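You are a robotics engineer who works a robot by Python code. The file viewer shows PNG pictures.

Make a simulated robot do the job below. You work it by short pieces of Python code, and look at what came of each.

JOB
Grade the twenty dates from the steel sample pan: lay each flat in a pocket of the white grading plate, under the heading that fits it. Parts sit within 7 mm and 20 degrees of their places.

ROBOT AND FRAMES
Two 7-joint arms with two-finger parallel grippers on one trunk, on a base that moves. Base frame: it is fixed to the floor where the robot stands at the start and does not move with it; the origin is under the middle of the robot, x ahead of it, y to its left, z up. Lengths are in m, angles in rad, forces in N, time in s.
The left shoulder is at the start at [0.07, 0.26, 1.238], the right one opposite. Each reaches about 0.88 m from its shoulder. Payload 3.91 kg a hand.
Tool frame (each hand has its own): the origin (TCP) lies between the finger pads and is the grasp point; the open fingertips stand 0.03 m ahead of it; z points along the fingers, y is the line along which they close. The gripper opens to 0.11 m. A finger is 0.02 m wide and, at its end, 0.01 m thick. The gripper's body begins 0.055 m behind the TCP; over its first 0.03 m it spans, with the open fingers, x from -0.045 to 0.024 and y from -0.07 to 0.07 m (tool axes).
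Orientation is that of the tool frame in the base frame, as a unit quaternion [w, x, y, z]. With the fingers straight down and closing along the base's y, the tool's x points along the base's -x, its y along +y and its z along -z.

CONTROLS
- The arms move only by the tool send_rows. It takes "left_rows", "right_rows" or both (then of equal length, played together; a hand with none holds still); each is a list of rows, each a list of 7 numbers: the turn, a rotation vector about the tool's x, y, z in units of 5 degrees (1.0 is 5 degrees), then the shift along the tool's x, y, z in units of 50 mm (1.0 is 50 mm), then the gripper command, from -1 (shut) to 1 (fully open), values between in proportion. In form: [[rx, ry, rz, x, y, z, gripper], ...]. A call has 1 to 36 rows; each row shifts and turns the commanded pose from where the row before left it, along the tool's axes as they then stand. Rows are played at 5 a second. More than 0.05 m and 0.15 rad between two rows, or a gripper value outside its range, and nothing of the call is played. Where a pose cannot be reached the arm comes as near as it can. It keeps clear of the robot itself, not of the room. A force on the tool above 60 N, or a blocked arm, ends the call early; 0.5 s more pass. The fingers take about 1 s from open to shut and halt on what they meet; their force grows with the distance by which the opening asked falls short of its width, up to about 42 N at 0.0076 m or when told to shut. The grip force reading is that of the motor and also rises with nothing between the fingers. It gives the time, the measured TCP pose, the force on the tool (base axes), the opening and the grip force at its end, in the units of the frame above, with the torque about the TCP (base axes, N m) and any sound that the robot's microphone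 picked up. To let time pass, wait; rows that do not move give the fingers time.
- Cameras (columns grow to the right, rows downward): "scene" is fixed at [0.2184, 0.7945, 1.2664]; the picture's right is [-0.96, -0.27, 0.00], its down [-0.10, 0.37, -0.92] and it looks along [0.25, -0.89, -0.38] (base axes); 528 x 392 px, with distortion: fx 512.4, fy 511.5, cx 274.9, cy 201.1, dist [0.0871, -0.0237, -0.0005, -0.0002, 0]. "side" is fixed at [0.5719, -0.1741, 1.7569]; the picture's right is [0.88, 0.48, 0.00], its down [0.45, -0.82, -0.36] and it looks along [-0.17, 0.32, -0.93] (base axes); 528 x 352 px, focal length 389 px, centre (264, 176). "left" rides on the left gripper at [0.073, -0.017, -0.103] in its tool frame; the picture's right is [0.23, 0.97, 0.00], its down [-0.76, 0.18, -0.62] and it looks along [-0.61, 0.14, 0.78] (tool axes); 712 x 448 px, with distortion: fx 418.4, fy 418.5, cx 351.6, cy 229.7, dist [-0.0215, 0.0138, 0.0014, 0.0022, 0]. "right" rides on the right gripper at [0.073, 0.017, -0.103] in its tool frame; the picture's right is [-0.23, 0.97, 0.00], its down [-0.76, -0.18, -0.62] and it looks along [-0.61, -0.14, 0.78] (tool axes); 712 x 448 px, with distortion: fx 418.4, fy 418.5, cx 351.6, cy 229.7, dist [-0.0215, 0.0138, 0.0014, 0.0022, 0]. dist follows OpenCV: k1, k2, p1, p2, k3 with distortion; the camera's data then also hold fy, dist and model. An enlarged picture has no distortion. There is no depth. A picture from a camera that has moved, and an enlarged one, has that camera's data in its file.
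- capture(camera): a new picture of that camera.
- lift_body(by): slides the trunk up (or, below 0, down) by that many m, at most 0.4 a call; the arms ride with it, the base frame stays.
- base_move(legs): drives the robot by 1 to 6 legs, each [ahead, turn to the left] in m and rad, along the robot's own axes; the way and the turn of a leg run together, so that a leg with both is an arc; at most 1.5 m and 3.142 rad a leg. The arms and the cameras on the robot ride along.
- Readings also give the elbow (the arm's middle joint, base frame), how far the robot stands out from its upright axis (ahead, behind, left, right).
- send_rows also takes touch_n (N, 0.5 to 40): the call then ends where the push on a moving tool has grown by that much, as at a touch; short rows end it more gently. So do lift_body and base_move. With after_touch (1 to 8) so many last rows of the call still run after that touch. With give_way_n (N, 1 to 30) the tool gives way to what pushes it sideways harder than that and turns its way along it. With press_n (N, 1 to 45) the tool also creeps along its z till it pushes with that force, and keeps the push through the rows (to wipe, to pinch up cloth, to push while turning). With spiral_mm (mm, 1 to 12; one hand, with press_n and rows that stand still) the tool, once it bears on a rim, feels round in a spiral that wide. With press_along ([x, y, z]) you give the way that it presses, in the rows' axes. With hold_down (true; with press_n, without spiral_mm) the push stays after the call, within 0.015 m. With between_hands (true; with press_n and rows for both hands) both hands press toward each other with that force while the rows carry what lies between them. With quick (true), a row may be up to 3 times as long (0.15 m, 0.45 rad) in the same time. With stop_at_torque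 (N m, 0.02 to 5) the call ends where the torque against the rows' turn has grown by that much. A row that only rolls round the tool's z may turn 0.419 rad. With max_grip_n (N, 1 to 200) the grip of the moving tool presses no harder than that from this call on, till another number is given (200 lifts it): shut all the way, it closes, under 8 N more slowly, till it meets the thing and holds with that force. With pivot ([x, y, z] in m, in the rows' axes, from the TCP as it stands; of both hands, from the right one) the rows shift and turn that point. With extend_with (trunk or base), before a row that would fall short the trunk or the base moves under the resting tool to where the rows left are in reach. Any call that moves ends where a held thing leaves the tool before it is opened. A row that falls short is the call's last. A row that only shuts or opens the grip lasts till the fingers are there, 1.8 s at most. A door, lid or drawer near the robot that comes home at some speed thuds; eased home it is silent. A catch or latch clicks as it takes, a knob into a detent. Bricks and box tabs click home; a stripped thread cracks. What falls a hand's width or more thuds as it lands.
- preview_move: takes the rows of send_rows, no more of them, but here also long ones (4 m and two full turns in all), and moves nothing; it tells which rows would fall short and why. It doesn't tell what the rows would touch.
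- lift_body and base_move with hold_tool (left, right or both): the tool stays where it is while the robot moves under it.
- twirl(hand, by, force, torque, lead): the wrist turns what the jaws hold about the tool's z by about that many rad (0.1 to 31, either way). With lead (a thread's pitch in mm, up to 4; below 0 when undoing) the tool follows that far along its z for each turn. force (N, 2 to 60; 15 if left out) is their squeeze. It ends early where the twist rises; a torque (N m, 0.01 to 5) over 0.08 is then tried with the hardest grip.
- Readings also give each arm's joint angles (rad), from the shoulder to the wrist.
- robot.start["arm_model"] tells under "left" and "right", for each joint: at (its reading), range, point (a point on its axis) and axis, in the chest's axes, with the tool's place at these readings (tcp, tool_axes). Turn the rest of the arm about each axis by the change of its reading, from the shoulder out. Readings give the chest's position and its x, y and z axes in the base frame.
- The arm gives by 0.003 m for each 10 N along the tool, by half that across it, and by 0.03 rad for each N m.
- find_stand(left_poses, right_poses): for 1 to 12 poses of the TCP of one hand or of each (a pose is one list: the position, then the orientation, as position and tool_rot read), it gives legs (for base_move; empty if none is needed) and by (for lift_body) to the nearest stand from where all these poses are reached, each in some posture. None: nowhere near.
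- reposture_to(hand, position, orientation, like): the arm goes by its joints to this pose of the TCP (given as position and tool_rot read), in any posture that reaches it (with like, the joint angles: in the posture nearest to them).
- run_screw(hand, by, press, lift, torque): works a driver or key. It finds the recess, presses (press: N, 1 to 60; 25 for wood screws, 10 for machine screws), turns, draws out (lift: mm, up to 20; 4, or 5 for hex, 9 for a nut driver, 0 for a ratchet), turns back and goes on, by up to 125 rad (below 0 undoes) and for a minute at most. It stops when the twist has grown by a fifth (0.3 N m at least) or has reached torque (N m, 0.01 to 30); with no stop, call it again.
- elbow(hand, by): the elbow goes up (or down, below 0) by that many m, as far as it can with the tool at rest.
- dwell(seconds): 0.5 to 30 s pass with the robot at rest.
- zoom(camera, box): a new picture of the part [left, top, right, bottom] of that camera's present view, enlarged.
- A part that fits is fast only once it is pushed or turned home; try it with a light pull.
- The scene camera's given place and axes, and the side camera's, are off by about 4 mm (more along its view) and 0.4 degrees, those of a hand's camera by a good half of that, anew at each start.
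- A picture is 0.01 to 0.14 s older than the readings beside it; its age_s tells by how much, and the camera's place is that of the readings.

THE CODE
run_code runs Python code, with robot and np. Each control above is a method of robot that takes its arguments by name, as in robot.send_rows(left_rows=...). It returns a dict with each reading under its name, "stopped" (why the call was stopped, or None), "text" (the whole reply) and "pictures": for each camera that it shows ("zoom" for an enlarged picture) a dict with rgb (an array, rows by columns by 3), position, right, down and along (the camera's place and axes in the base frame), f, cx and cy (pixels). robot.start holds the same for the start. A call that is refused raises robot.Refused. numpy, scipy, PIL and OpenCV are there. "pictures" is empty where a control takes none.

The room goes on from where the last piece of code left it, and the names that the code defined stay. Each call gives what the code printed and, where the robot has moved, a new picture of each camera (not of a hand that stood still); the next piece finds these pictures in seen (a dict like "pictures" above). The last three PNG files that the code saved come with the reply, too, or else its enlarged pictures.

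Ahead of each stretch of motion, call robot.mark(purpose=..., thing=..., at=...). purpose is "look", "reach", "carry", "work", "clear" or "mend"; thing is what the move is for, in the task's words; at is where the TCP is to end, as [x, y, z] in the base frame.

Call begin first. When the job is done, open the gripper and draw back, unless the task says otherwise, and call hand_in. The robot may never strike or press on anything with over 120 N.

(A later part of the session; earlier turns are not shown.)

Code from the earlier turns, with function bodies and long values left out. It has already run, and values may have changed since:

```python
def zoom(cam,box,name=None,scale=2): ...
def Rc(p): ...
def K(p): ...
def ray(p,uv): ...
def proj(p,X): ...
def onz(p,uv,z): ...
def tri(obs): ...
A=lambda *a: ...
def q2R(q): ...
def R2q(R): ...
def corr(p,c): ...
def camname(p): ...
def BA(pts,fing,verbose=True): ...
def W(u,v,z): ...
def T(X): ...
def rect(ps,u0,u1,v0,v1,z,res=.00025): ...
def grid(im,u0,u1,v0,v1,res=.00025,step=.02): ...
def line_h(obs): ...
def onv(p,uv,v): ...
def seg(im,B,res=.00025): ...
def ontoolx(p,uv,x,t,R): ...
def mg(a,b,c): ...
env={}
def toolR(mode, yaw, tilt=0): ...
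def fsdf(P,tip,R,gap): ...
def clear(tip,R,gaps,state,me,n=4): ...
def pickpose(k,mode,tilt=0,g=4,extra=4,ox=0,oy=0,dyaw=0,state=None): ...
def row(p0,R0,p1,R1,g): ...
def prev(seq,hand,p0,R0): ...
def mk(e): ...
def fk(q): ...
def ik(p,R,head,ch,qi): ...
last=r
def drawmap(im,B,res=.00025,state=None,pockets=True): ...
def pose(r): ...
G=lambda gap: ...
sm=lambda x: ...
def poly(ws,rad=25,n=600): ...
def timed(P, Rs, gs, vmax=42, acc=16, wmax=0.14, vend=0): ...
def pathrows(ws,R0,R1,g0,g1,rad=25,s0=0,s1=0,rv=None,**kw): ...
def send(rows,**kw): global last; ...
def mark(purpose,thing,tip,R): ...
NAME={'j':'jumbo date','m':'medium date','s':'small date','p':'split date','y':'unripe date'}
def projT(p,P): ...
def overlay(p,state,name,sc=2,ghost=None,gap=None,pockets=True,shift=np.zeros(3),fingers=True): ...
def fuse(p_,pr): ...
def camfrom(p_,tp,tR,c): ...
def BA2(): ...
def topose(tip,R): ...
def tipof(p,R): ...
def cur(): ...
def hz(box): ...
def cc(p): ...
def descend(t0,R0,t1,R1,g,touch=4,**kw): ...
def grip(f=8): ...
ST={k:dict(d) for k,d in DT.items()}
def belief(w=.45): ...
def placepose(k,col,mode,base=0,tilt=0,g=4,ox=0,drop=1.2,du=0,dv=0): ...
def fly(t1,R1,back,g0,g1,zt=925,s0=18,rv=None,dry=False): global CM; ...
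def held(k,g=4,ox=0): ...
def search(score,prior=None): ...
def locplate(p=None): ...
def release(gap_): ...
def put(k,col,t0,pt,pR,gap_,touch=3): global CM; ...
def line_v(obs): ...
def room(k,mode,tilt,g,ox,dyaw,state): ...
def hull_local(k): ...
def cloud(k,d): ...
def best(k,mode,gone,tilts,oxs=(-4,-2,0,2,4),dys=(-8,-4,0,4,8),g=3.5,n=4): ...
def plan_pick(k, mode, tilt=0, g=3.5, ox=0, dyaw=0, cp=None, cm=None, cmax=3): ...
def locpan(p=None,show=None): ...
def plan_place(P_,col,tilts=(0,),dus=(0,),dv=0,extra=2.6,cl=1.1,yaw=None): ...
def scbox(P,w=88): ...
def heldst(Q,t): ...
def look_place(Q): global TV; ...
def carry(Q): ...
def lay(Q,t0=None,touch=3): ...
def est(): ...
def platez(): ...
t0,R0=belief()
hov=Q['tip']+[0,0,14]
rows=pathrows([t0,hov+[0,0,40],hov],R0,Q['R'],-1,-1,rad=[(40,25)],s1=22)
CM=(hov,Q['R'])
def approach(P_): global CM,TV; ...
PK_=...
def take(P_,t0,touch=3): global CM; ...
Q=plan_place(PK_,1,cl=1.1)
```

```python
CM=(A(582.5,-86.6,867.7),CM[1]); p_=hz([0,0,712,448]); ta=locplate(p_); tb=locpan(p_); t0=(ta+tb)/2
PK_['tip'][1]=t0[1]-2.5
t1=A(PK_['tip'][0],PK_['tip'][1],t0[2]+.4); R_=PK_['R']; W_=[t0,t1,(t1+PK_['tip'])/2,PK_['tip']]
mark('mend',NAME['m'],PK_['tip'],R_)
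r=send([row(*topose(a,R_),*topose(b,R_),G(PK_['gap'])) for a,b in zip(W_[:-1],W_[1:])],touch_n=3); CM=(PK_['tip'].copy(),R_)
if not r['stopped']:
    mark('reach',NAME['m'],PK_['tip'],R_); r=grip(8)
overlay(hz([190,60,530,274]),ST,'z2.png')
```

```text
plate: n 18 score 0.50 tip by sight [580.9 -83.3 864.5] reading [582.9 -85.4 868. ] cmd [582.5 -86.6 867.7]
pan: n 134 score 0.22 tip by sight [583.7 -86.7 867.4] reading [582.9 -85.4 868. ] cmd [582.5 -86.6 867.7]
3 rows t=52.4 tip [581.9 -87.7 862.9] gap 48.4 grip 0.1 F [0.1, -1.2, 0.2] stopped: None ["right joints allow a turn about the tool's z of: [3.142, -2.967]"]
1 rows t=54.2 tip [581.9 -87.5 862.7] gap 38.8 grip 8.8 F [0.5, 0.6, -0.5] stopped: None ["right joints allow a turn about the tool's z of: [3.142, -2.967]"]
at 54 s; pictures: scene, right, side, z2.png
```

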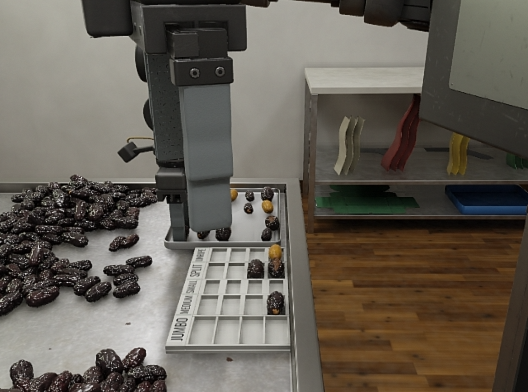

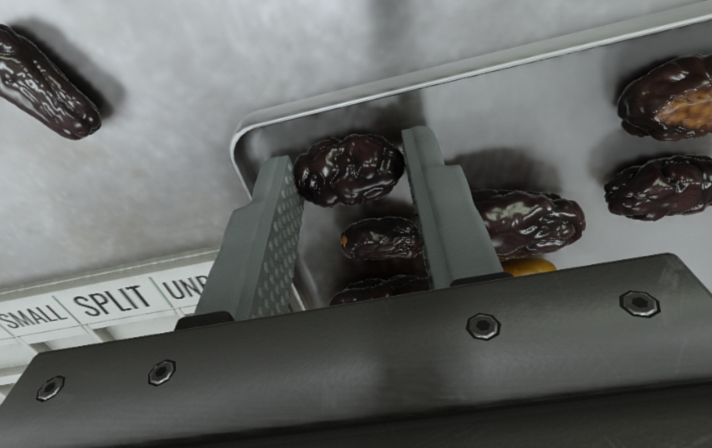

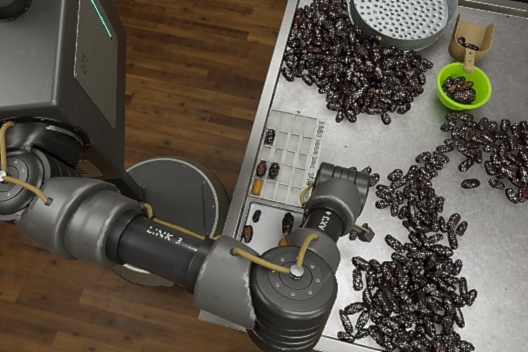

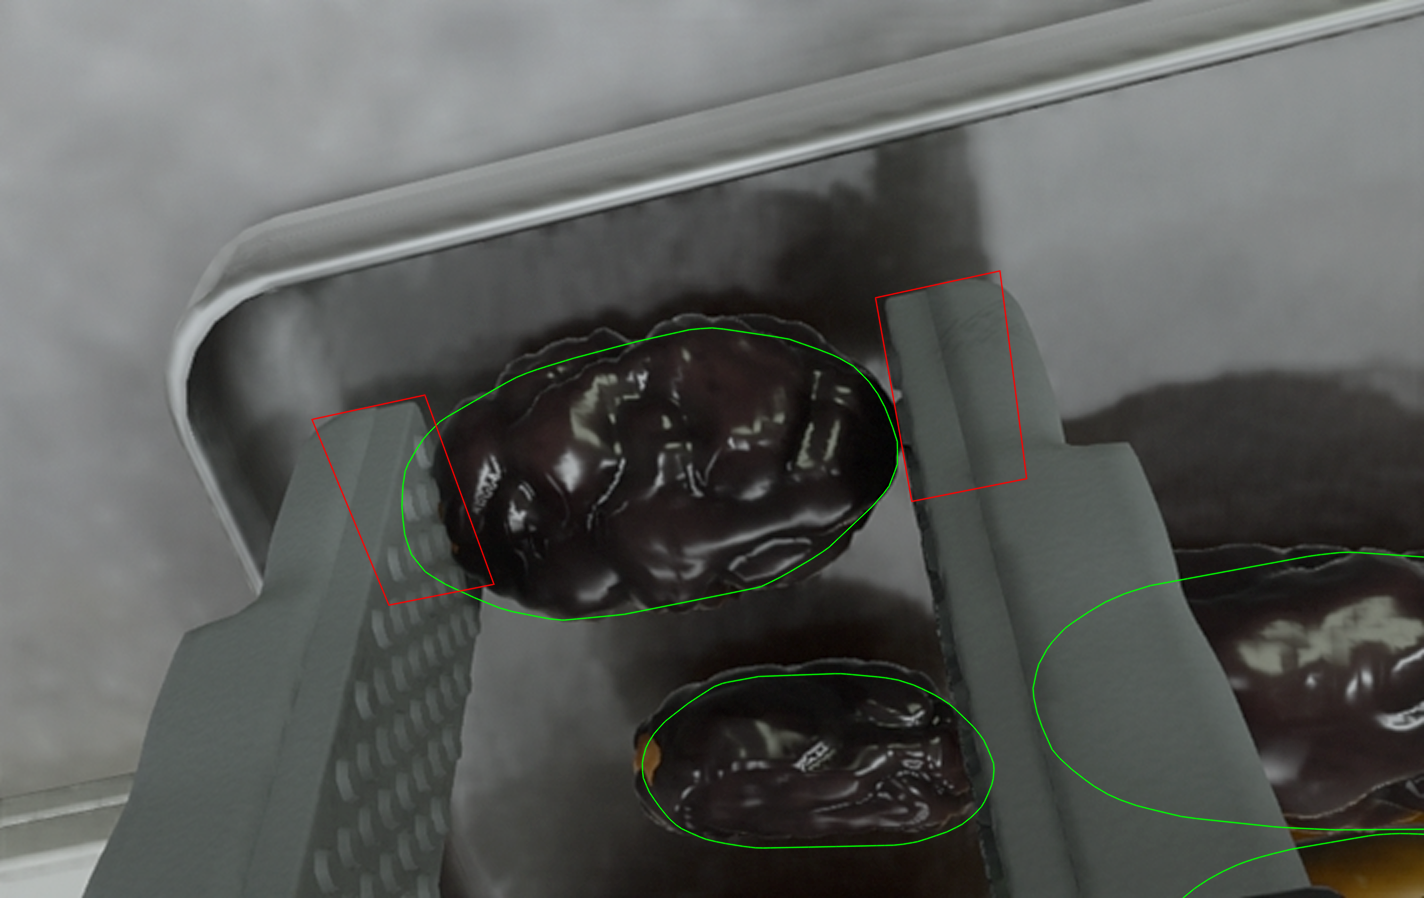

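```python
pw=[]
for ins,z in [(-1.5,868.2),(0,868.2),(1.3,868.2),(2.5,868.2),(2.5,866),(2.5,864),(2.5,862),(2.5,860),(3,857),(5,855.5)]:
    pw+=[mg([411+ins,604.5-ins],np.arange(-293,-50,1.),[z]),mg(np.arange(411,605,1.),[-50.5-ins,-292.5+ins],[z])]
env['panwall']=np.vstack(pw)
CM=(A(581.2,-88,862),CM[1]); PK_['c']=A(.3,-.8,-3.8)
Q=plan_place(PK_,1,cl=1.1); Q['gap']=45
carry(Q)
```

```text
place m15 1 above floor 0.6 tilt 0 du 0 {'plate': 1.1, 'm33': 11.7, 'rim': 38.7}
11 rows t=56.9 tip [449.4 125.2 877.9] gap 38.8 grip 8.9 F [1.0, 0.9, 0.2] stopped: None ["right joints allow a turn about the tool's z of: [2.618, -3.665]"]
aim [447.7 125.7 878.9] rot err [ 0.18 -0.14 -0.02] [1.695, 0.049, -2.014, 1.744, -1.115, 0.051, 0.459]
plate: n 369 score 0.73 tip by sight [449.1 124.7 877.6] reading [449.4 125.2 877.9] cmd [447.7 125.7 878.9]
at 57 s; pictures: scene, right, side, z0.png
```

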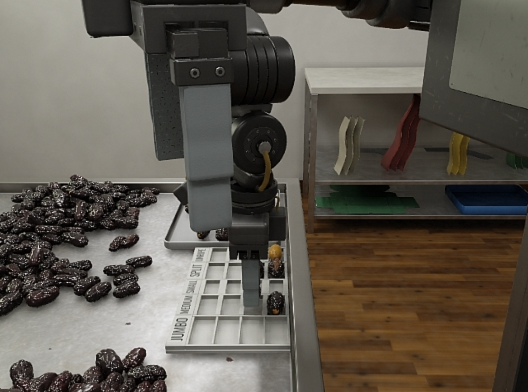

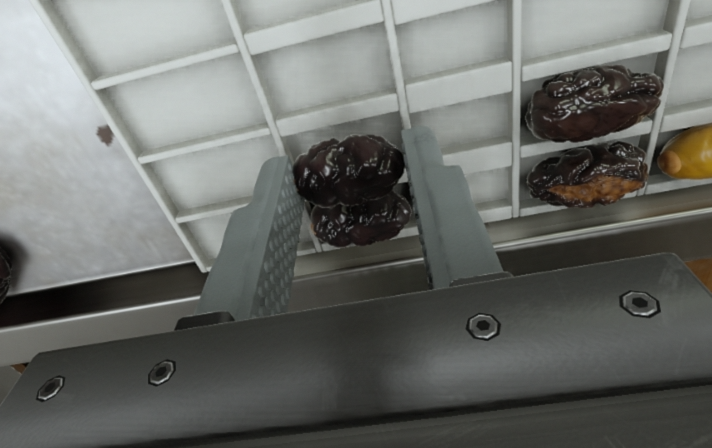

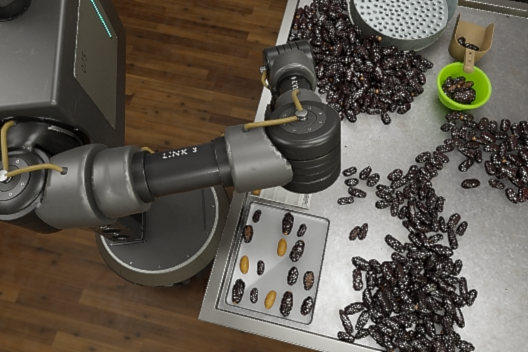

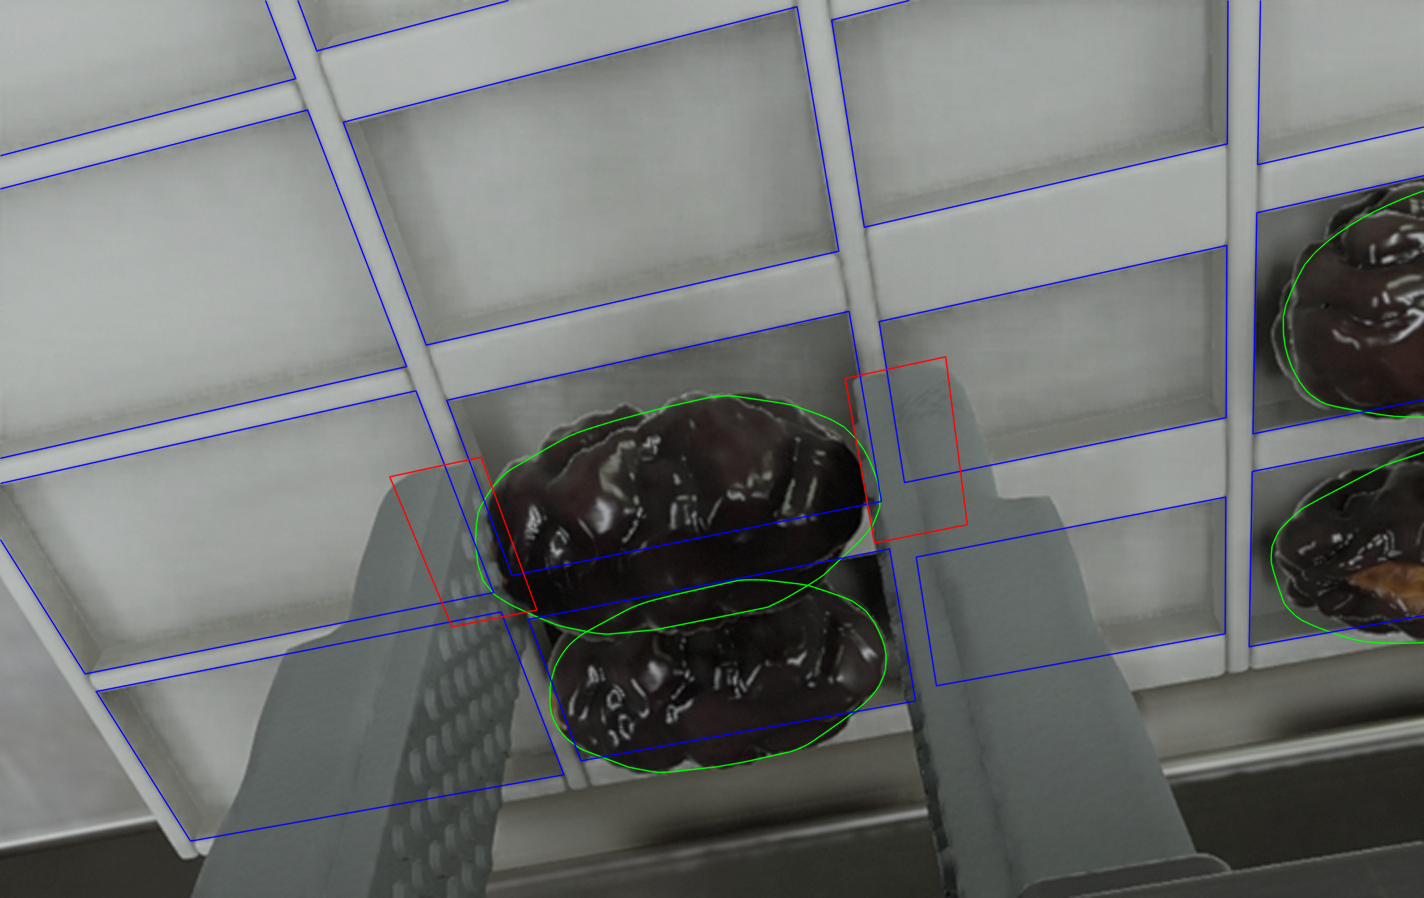

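```python
Q['gap']=44.5
if lay(Q,est()):
    PK_=plan_pick('p35','e',0,4,3.5,-7,cm=.8)
    approach(PK_)
```

```text
3 rows t=57.9 tip [448.5 126.  865.1] gap 38.8 grip 8.7 F [-0.6, 0.7, -0.6] stopped: None ["right joints allow a turn about the tool's z of: [2.618, -3.665]"]
1 rows t=58.7 tip [447.2 126.3 864.5] gap 44.5 grip 0.1 F [0.7, -0.6, 0.0] stopped: None ["right joints allow a turn about the tool's z of: [2.618, -3.665]"]
p35 room 67.3 2.8 gap 47.9 width 44.1 {'m45': 1.5, 'floor': 6.0, 'panwall': 10.4, 'j44': 12.4}
13 rows t=61.8 tip [ 575.3 -200.1  890.1] gap 47.6 grip 0.1 F [-0.2, -0.7, -1.3] stopped: None ["right joints allow a turn about the tool's z of: [3.142, -2.793]"]
aim [ 577.8 -199.5  887.2] rot err [ 0.06 -0.   -0.12] [1.808, 0.897, -2.162, 1.901, -1.14, 0.012, -0.166]
pan: n 232 score 0.47 tip by sight [ 574.6 -199.8  889.4] reading [ 575.3 -200.1  890.1] cmd [ 577.8 -199.5  888.9]
at 62 s; pictures: scene, right, side, z0.png, z1.png
```

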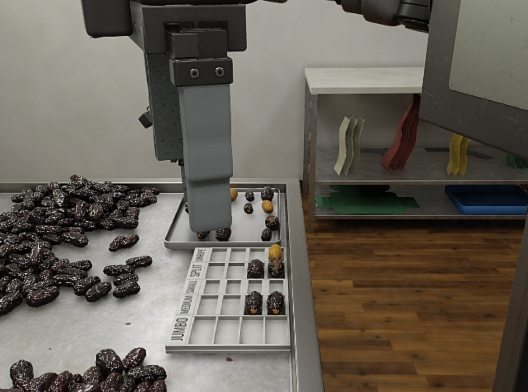

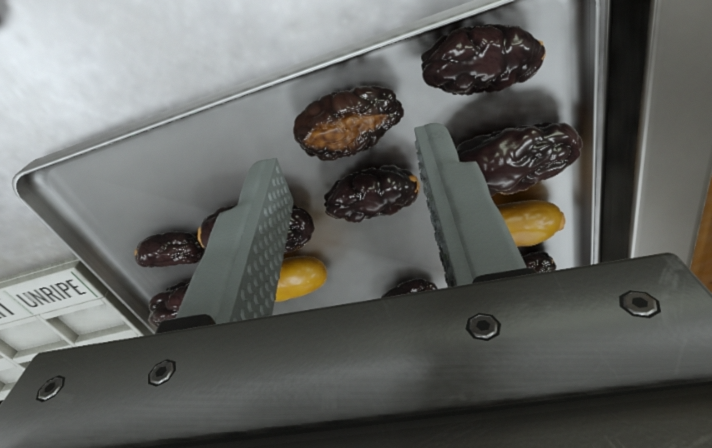

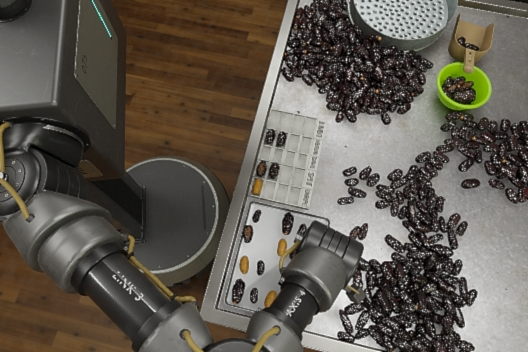

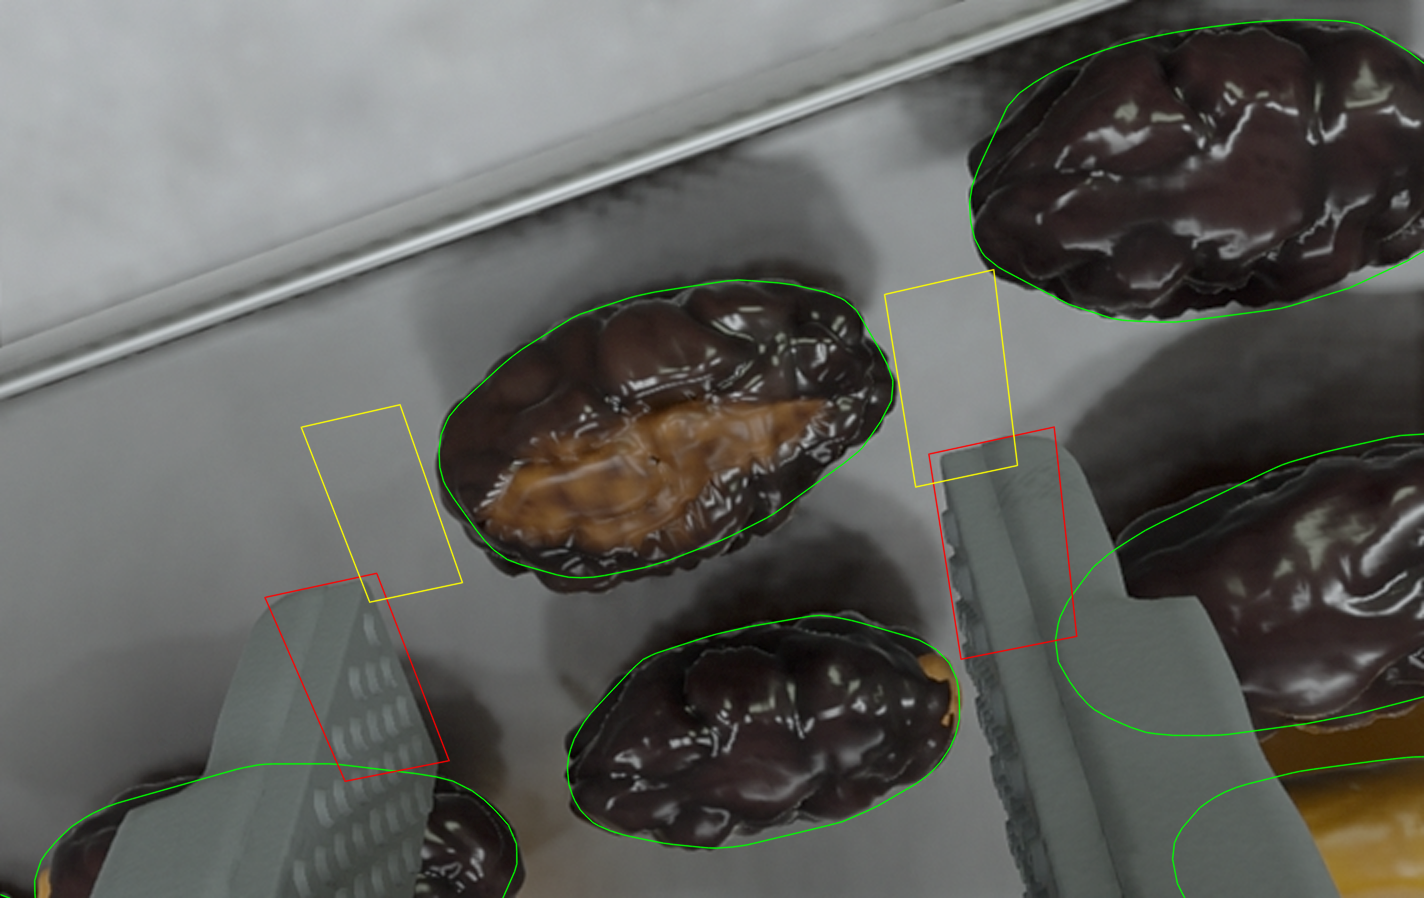

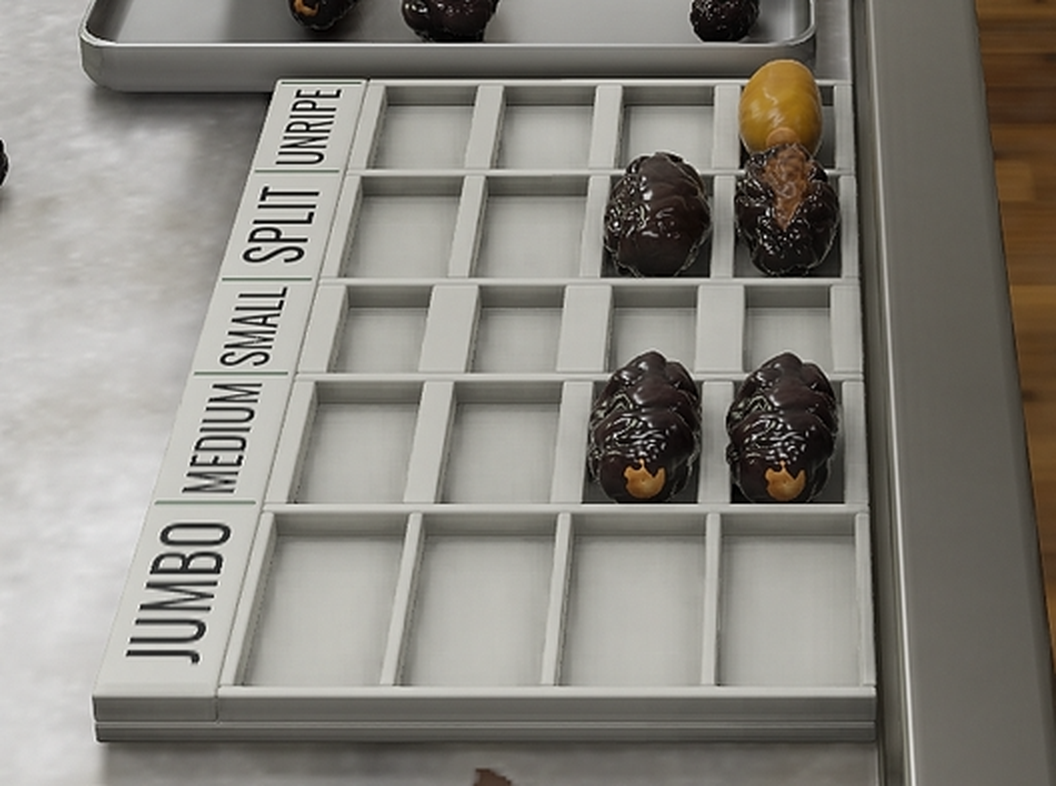

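```python
def est(): return .7*TV+.2*cur()[0]+.1*CM[0]
Q=plan_place(PK_,2,cl=1.2); Q['gap']=47
if take(PK_,est()): carry(Q)
```

```text
place p35 2 above floor 1.4 tilt 0 du 0 {'plate': 1.2, 'p25': 7.7, 'y12': 34.1, 'p22': 35.7}
6 rows t=63.4 tip [ 581.2 -198.5  860.3] gap 47.6 grip 0.1 F [0.2, -0.3, 0.0] stopped: None ["right joints allow a turn about the tool's z of: [3.142, -2.793]"]
1 rows t=64.8 tip [ 580.8 -198.5  860. ] gap 41.0 grip 6.6 F [0.0, -1.4, 0.7] stopped: None ["right joints allow a turn about the tool's z of: [3.142, -2.793]"]
11 rows t=67.5 tip [478.   37.3 879.3] gap 40.3 grip 8.5 F [-0.6, -0.3, -0.4] stopped: None ["right joints allow a turn about the tool's z of: [2.443, -3.665]"]
aim [475.5  36.6 879. ] rot err [0.07 0.35 0.31] [1.682, 0.295, -1.993, 1.922, -1.168, -0.035, 0.508]
plate: n 484 score 0.69 tip by sight [477.   37.  879.3] reading [478.   37.3 879.3] cmd [475.5  36.6 879. ]
at 68 s; pictures: scene, right, side, z2.png, z0.png
```

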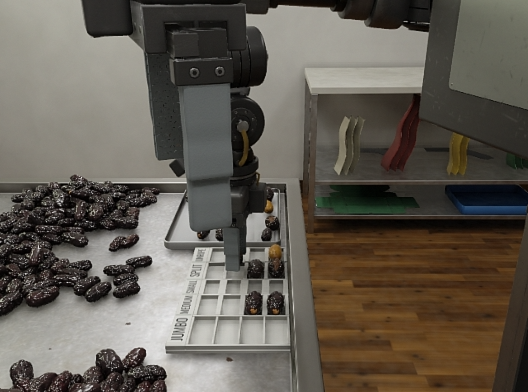

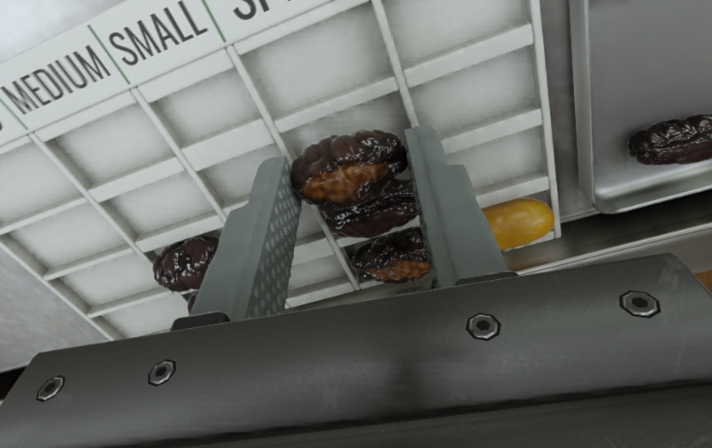

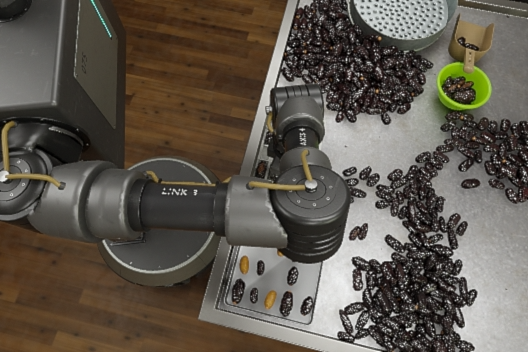

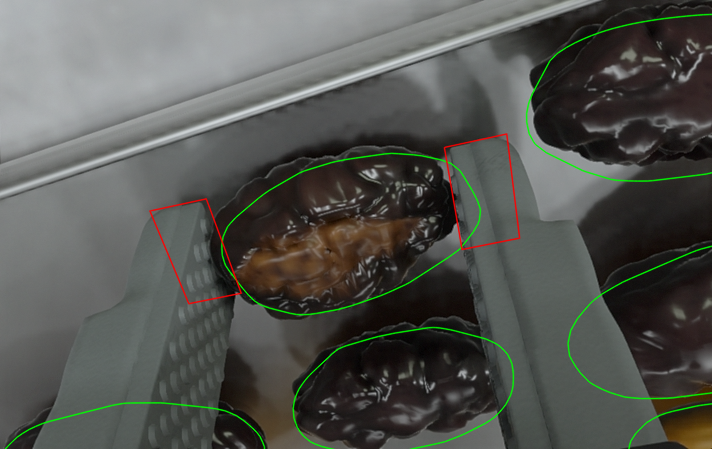

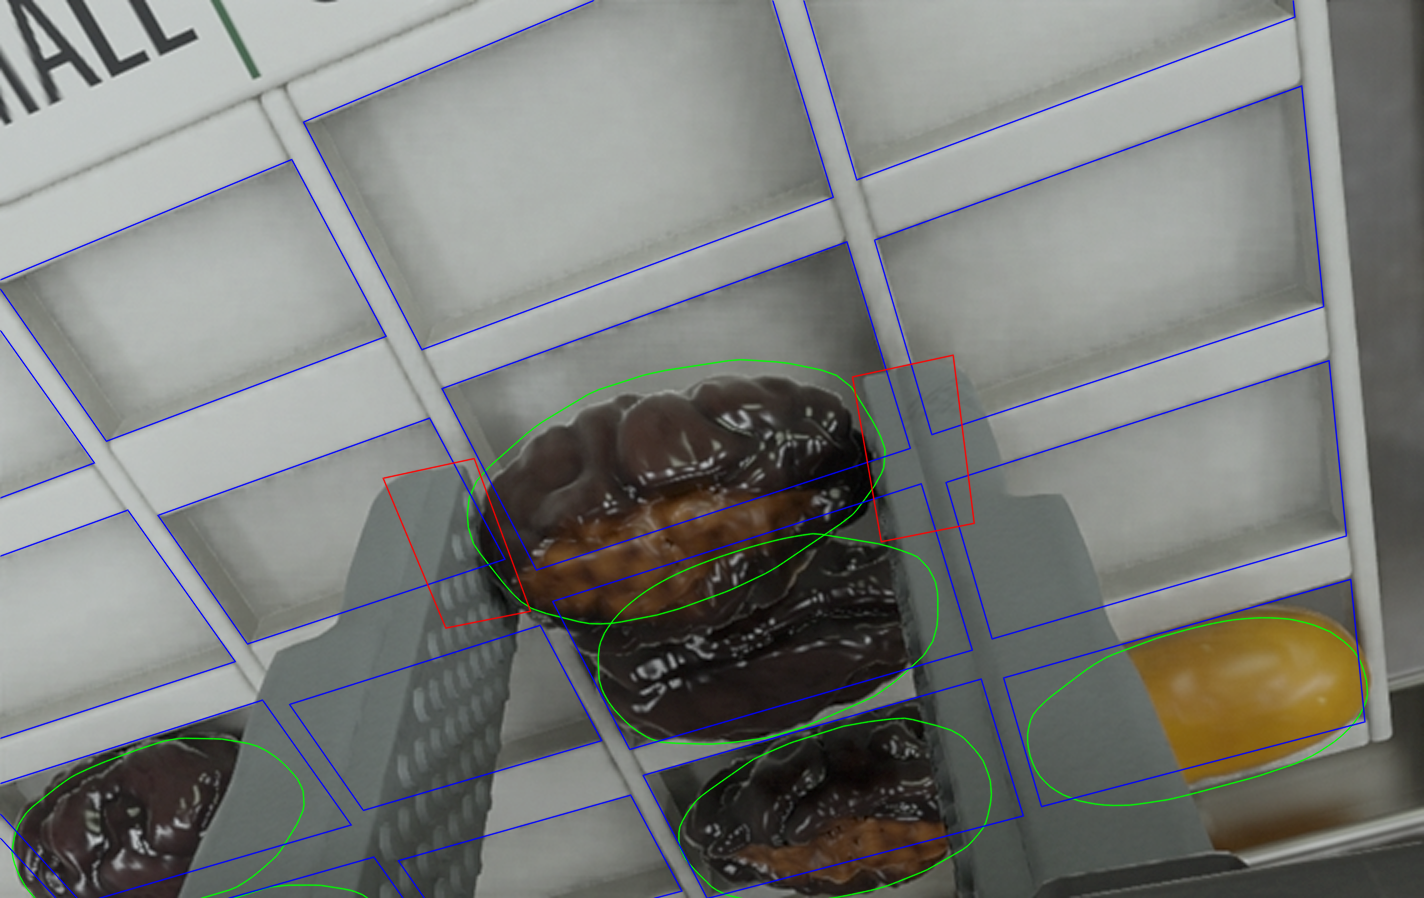

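```python
def est():
    t=.55*TV+.45*CM[0]; t[2]=.7*TV[2]+.15*CM[0][2]+.15*cur()[0][2]; return t
Q['tip'][0]+=1.3
if lay(Q,est()):
    best('m45','e',[],(0,))
    PK_=plan_pick('m45','e',0,4,2,6,cm=1)
    approach(PK_)
```

```text
3 rows t=68.6 tip [477.9  36.6 864.7] gap 40.3 grip 8.8 F [-0.9, -0.2, 0.0] stopped: None ["right joints allow a turn about the tool's z of: [2.443, -3.665]"]
1 rows t=69.7 tip [477.5  35.9 864.9] gap 47.8 grip 0.0 F [-0.9, -0.8, 1.1] stopped: None ["right joints allow a turn about the tool's z of: [2.443, -3.665]"]
m45 e [] [(0, 4, 0, 3.8, 3.1), (0, 2, 8, 43.4, 3.2), (0, 0, 8, 15.5, 3.0), (0, 4, 8, 67.3, 3.3)]
m45 room 18.8 2.9 gap 47.4 width 43.4 {'panwall': 2.0, 'floor': 6.5, 'j44': 17.0, 'm34': 25.6}
12 rows t=72.6 tip [ 586.1 -253.   888.4] gap 47.8 grip 0.1 F [0.9, 0.2, -0.4] stopped: None ["right joints allow a turn about the tool's z of: [3.316, -2.618]"]
aim [ 586.1 -253.3  887.7] rot err [-0.22  0.14  0.13] [1.819, 1.012, -2.175, 1.85, -1.159, 0.017, -0.307]
pan: n 115 score 0.50 tip by sight [ 584.3 -252.8  888.1] reading [ 586.1 -253.   888.4] cmd [ 586.1 -253.3  887.9]
at 73 s; pictures: scene, right, side, z0.png, z1.png
```

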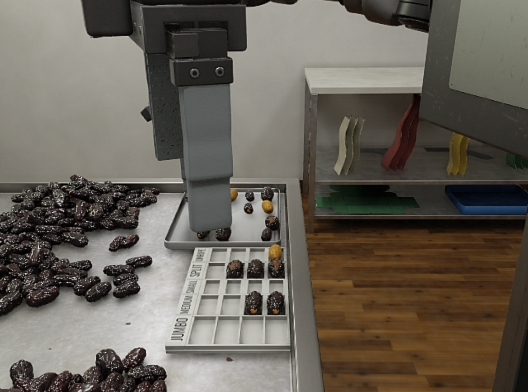

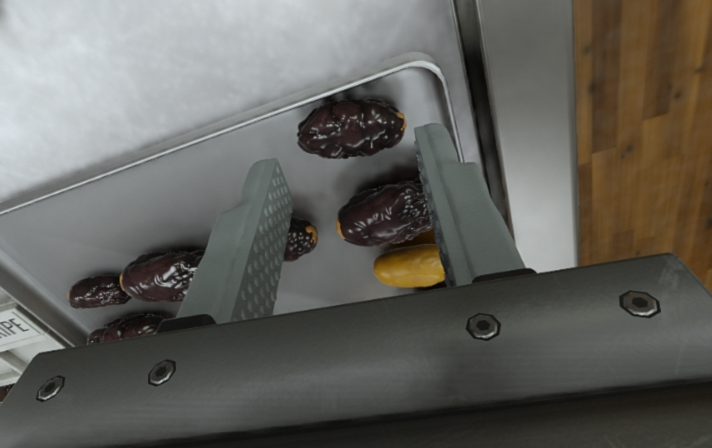

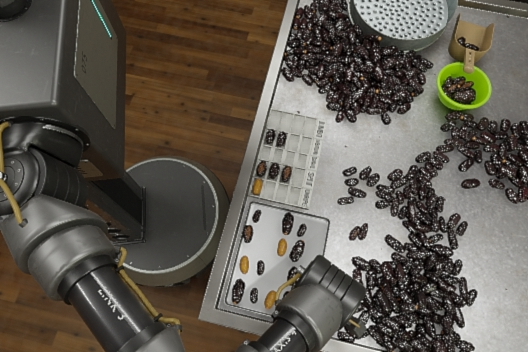

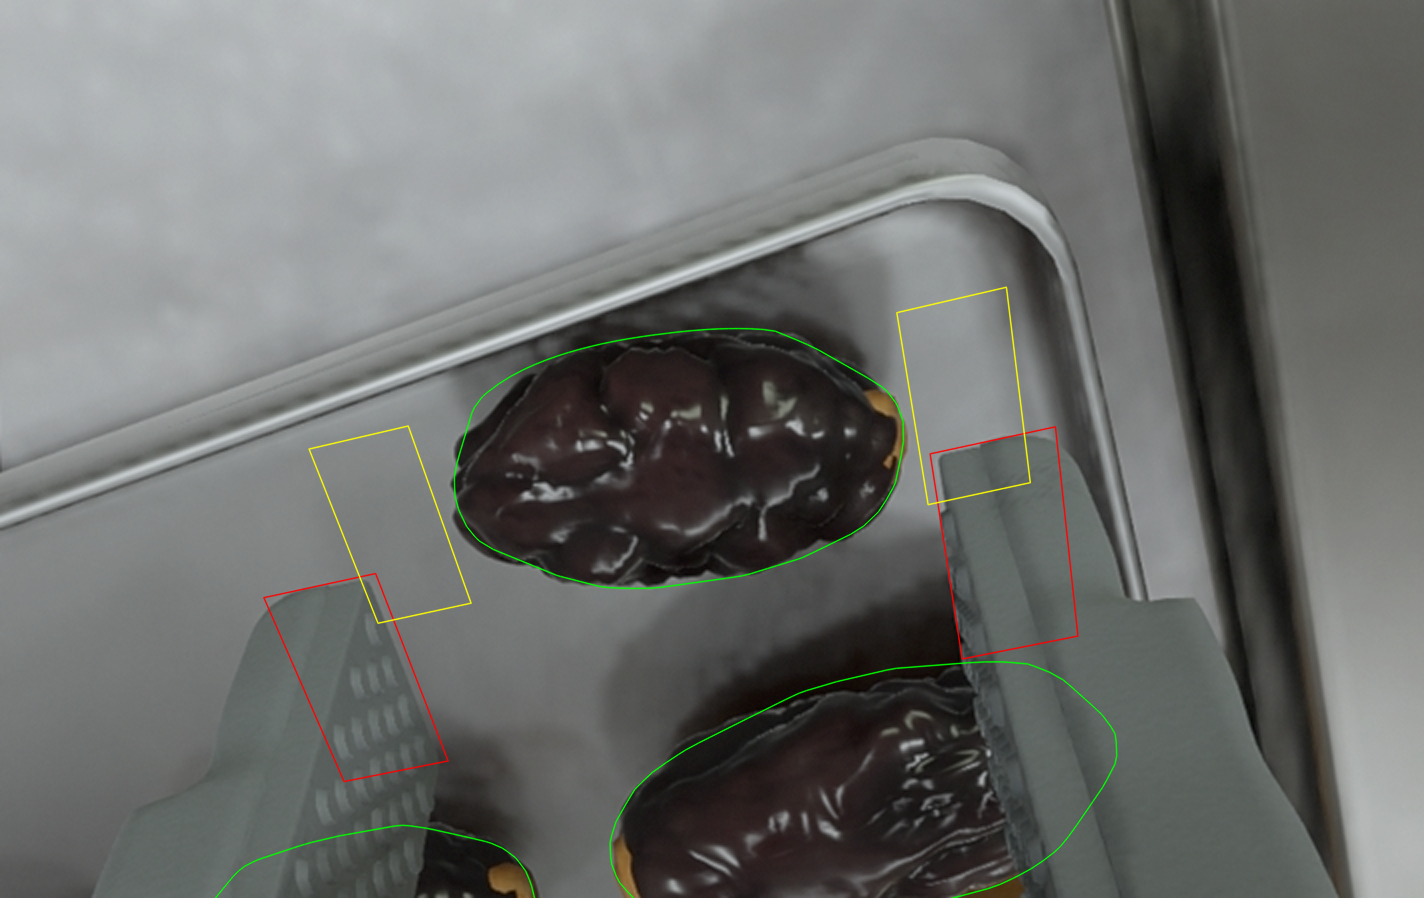

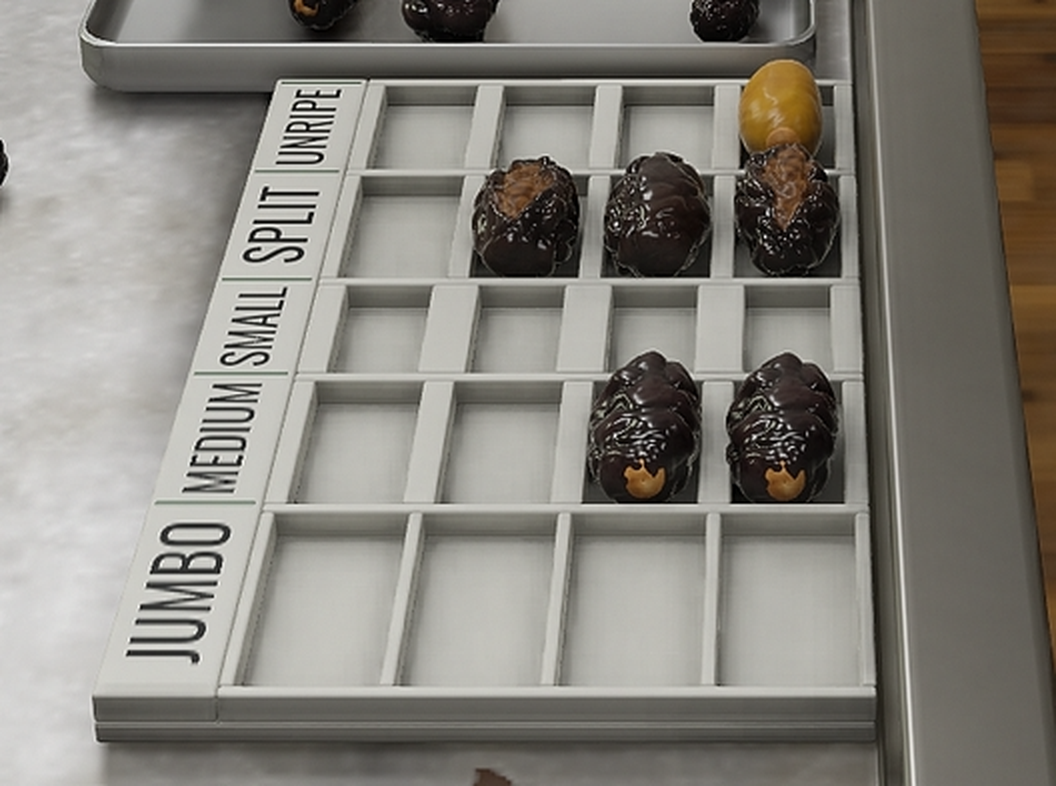

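```python
PK_['c']=PK_['c']+[0,.8,0]
Q=plan_place(PK_,2,cl=1.2); Q['gap']=44.5
if take(PK_,est()): carry(Q)
```

```text
place m45 2 above floor 0.9 tilt 0 du 0 {'plate': 1.2, 'm15': 9.4, 'm33': 37.3}
6 rows t=74.4 tip [ 588.8 -253.7  859.9] gap 47.8 grip 0.0 F [-0.3, 0.7, 0.3] stopped: None ["right joints allow a turn about the tool's z of: [3.316, -2.618]"]
1 rows t=75.3 tip [ 589.1 -253.7  860.4] gap 40.1 grip 4.8 F [-0.1, 0.1, 0.1] stopped: None ["right joints allow a turn about the tool's z of: [3.316, -2.618]"]
14 rows t=78.6 tip [478.7 127.8 879.9] gap 38.5 grip 8.8 F [0.8, -0.1, -0.5] stopped: None ["right joints allow a turn about the tool's z of: [2.793, -3.491]"]
aim [476.9 126.9 879. ] rot err [0.01 0.23 0.04] [1.684, 0.061, -2.004, 1.648, -1.138, 0.079, 0.255]
plate: n 379 score 0.73 tip by sight [477.7 127.5 878.6] reading [478.7 127.8 879.9] cmd [476.9 126.9 879. ]
at 79 s; pictures: scene, right, side, z2.png, z0.png
```

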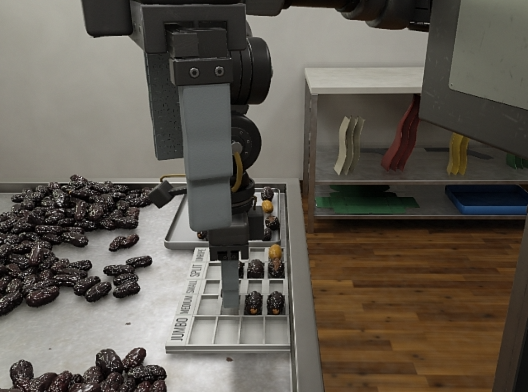

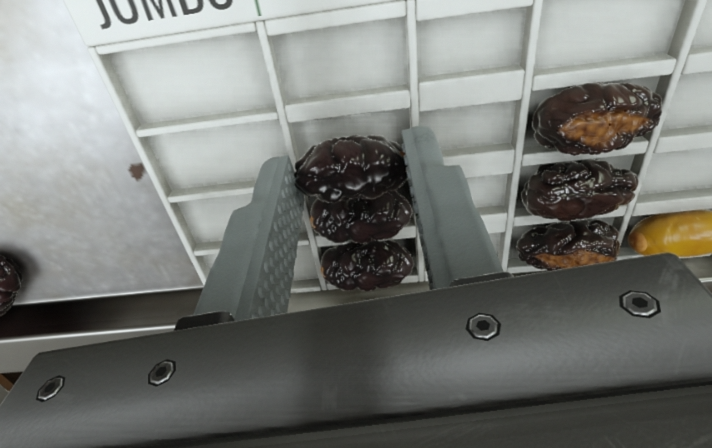

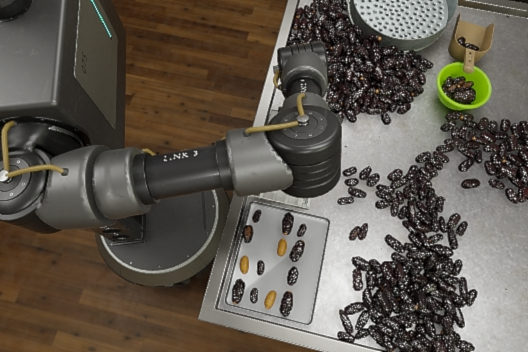

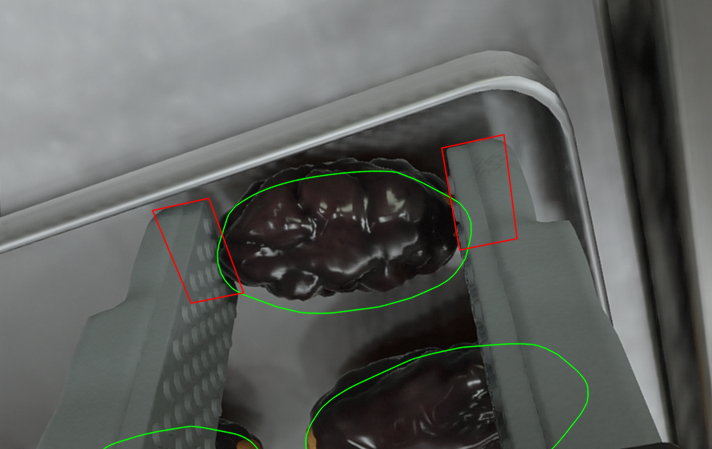

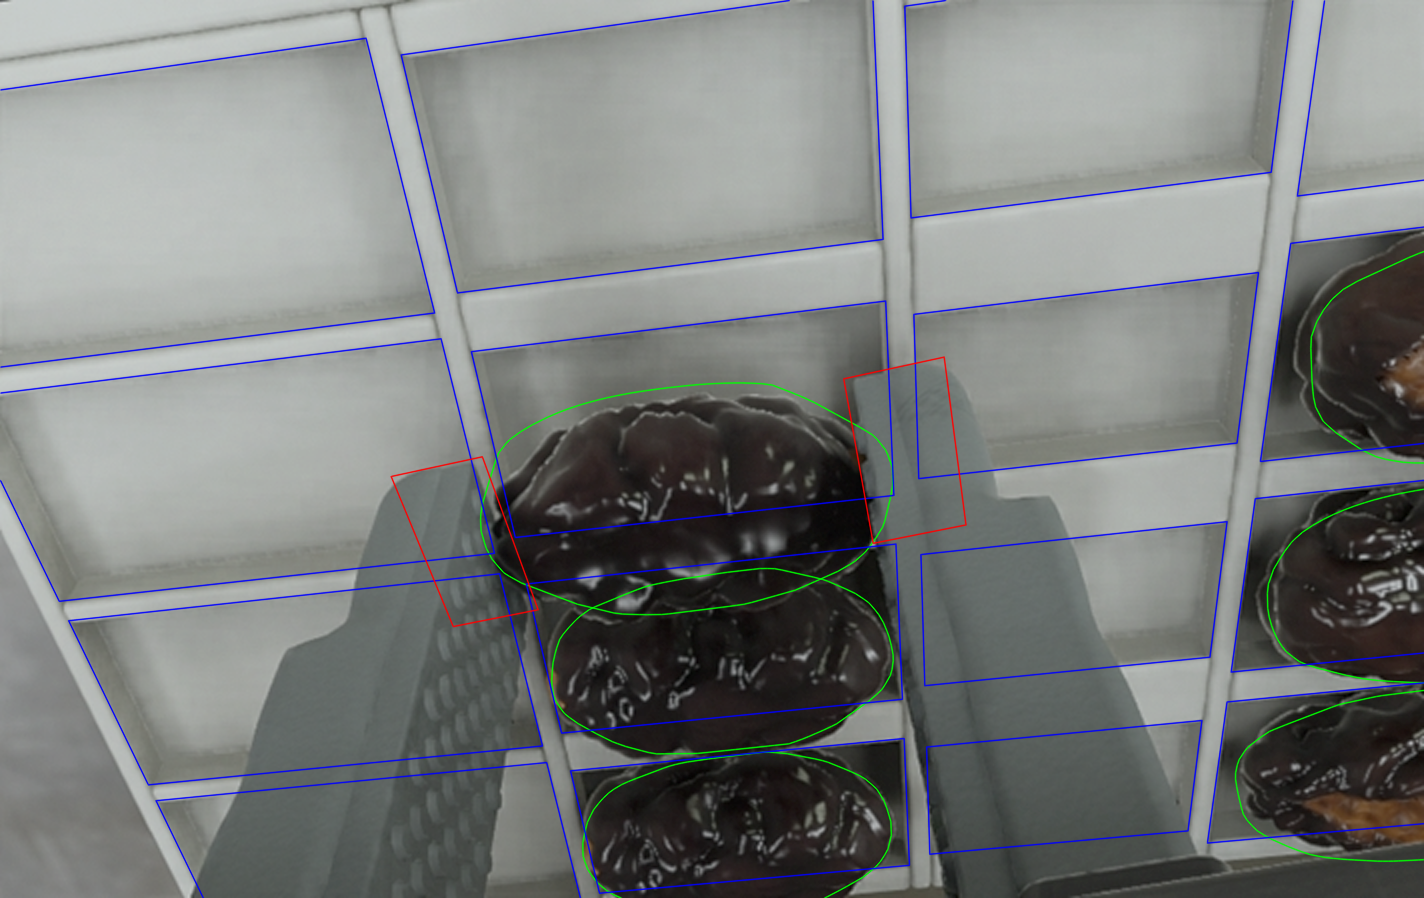

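```python
Q['tip'][0]+=.4
if lay(Q,est()):
    PK_=plan_pick('m34','w',0,3.5,0,0)
    approach(PK_)
```

```text
3 rows t=79.7 tip [478.4 128.4 865.3] gap 38.5 grip 8.7 F [1.5, -0.5, 0.1] stopped: None ["right joints allow a turn about the tool's z of: [2.793, -3.491]"]
1 rows t=80.3 tip [478.5 128.5 865.1] gap 44.9 grip 0.0 F [0.1, -0.1, -0.2] stopped: None ["right joints allow a turn about the tool's z of: [2.793, -3.491]"]
m34 room 34.4 42.1 gap 29.7 width 23.7 {'floor': 7.0, 'j24': 20.7, 'j44': 23.6, 'y23': 27.2}
14 rows t=83.8 tip [ 545.5 -200.5  888.4] gap 29.6 grip 0.1 F [1.0, -0.3, -0.2] stopped: None ["right joints allow a turn about the tool's z of: [4.712, -1.222]"]
aim [ 545.1 -199.7  888.2] rot err [0.03 0.1  0.11] [1.815, 0.922, -2.176, 2.023, -1.136, -0.04, -1.684]
pan: n 180 score 0.79 tip by sight [ 543.8 -201.1  888. ] reading [ 545.5 -200.5  888.4] cmd [ 545.1 -199.7  888. ]
at 84 s; pictures: scene, right, side, z0.png, z1.png
```

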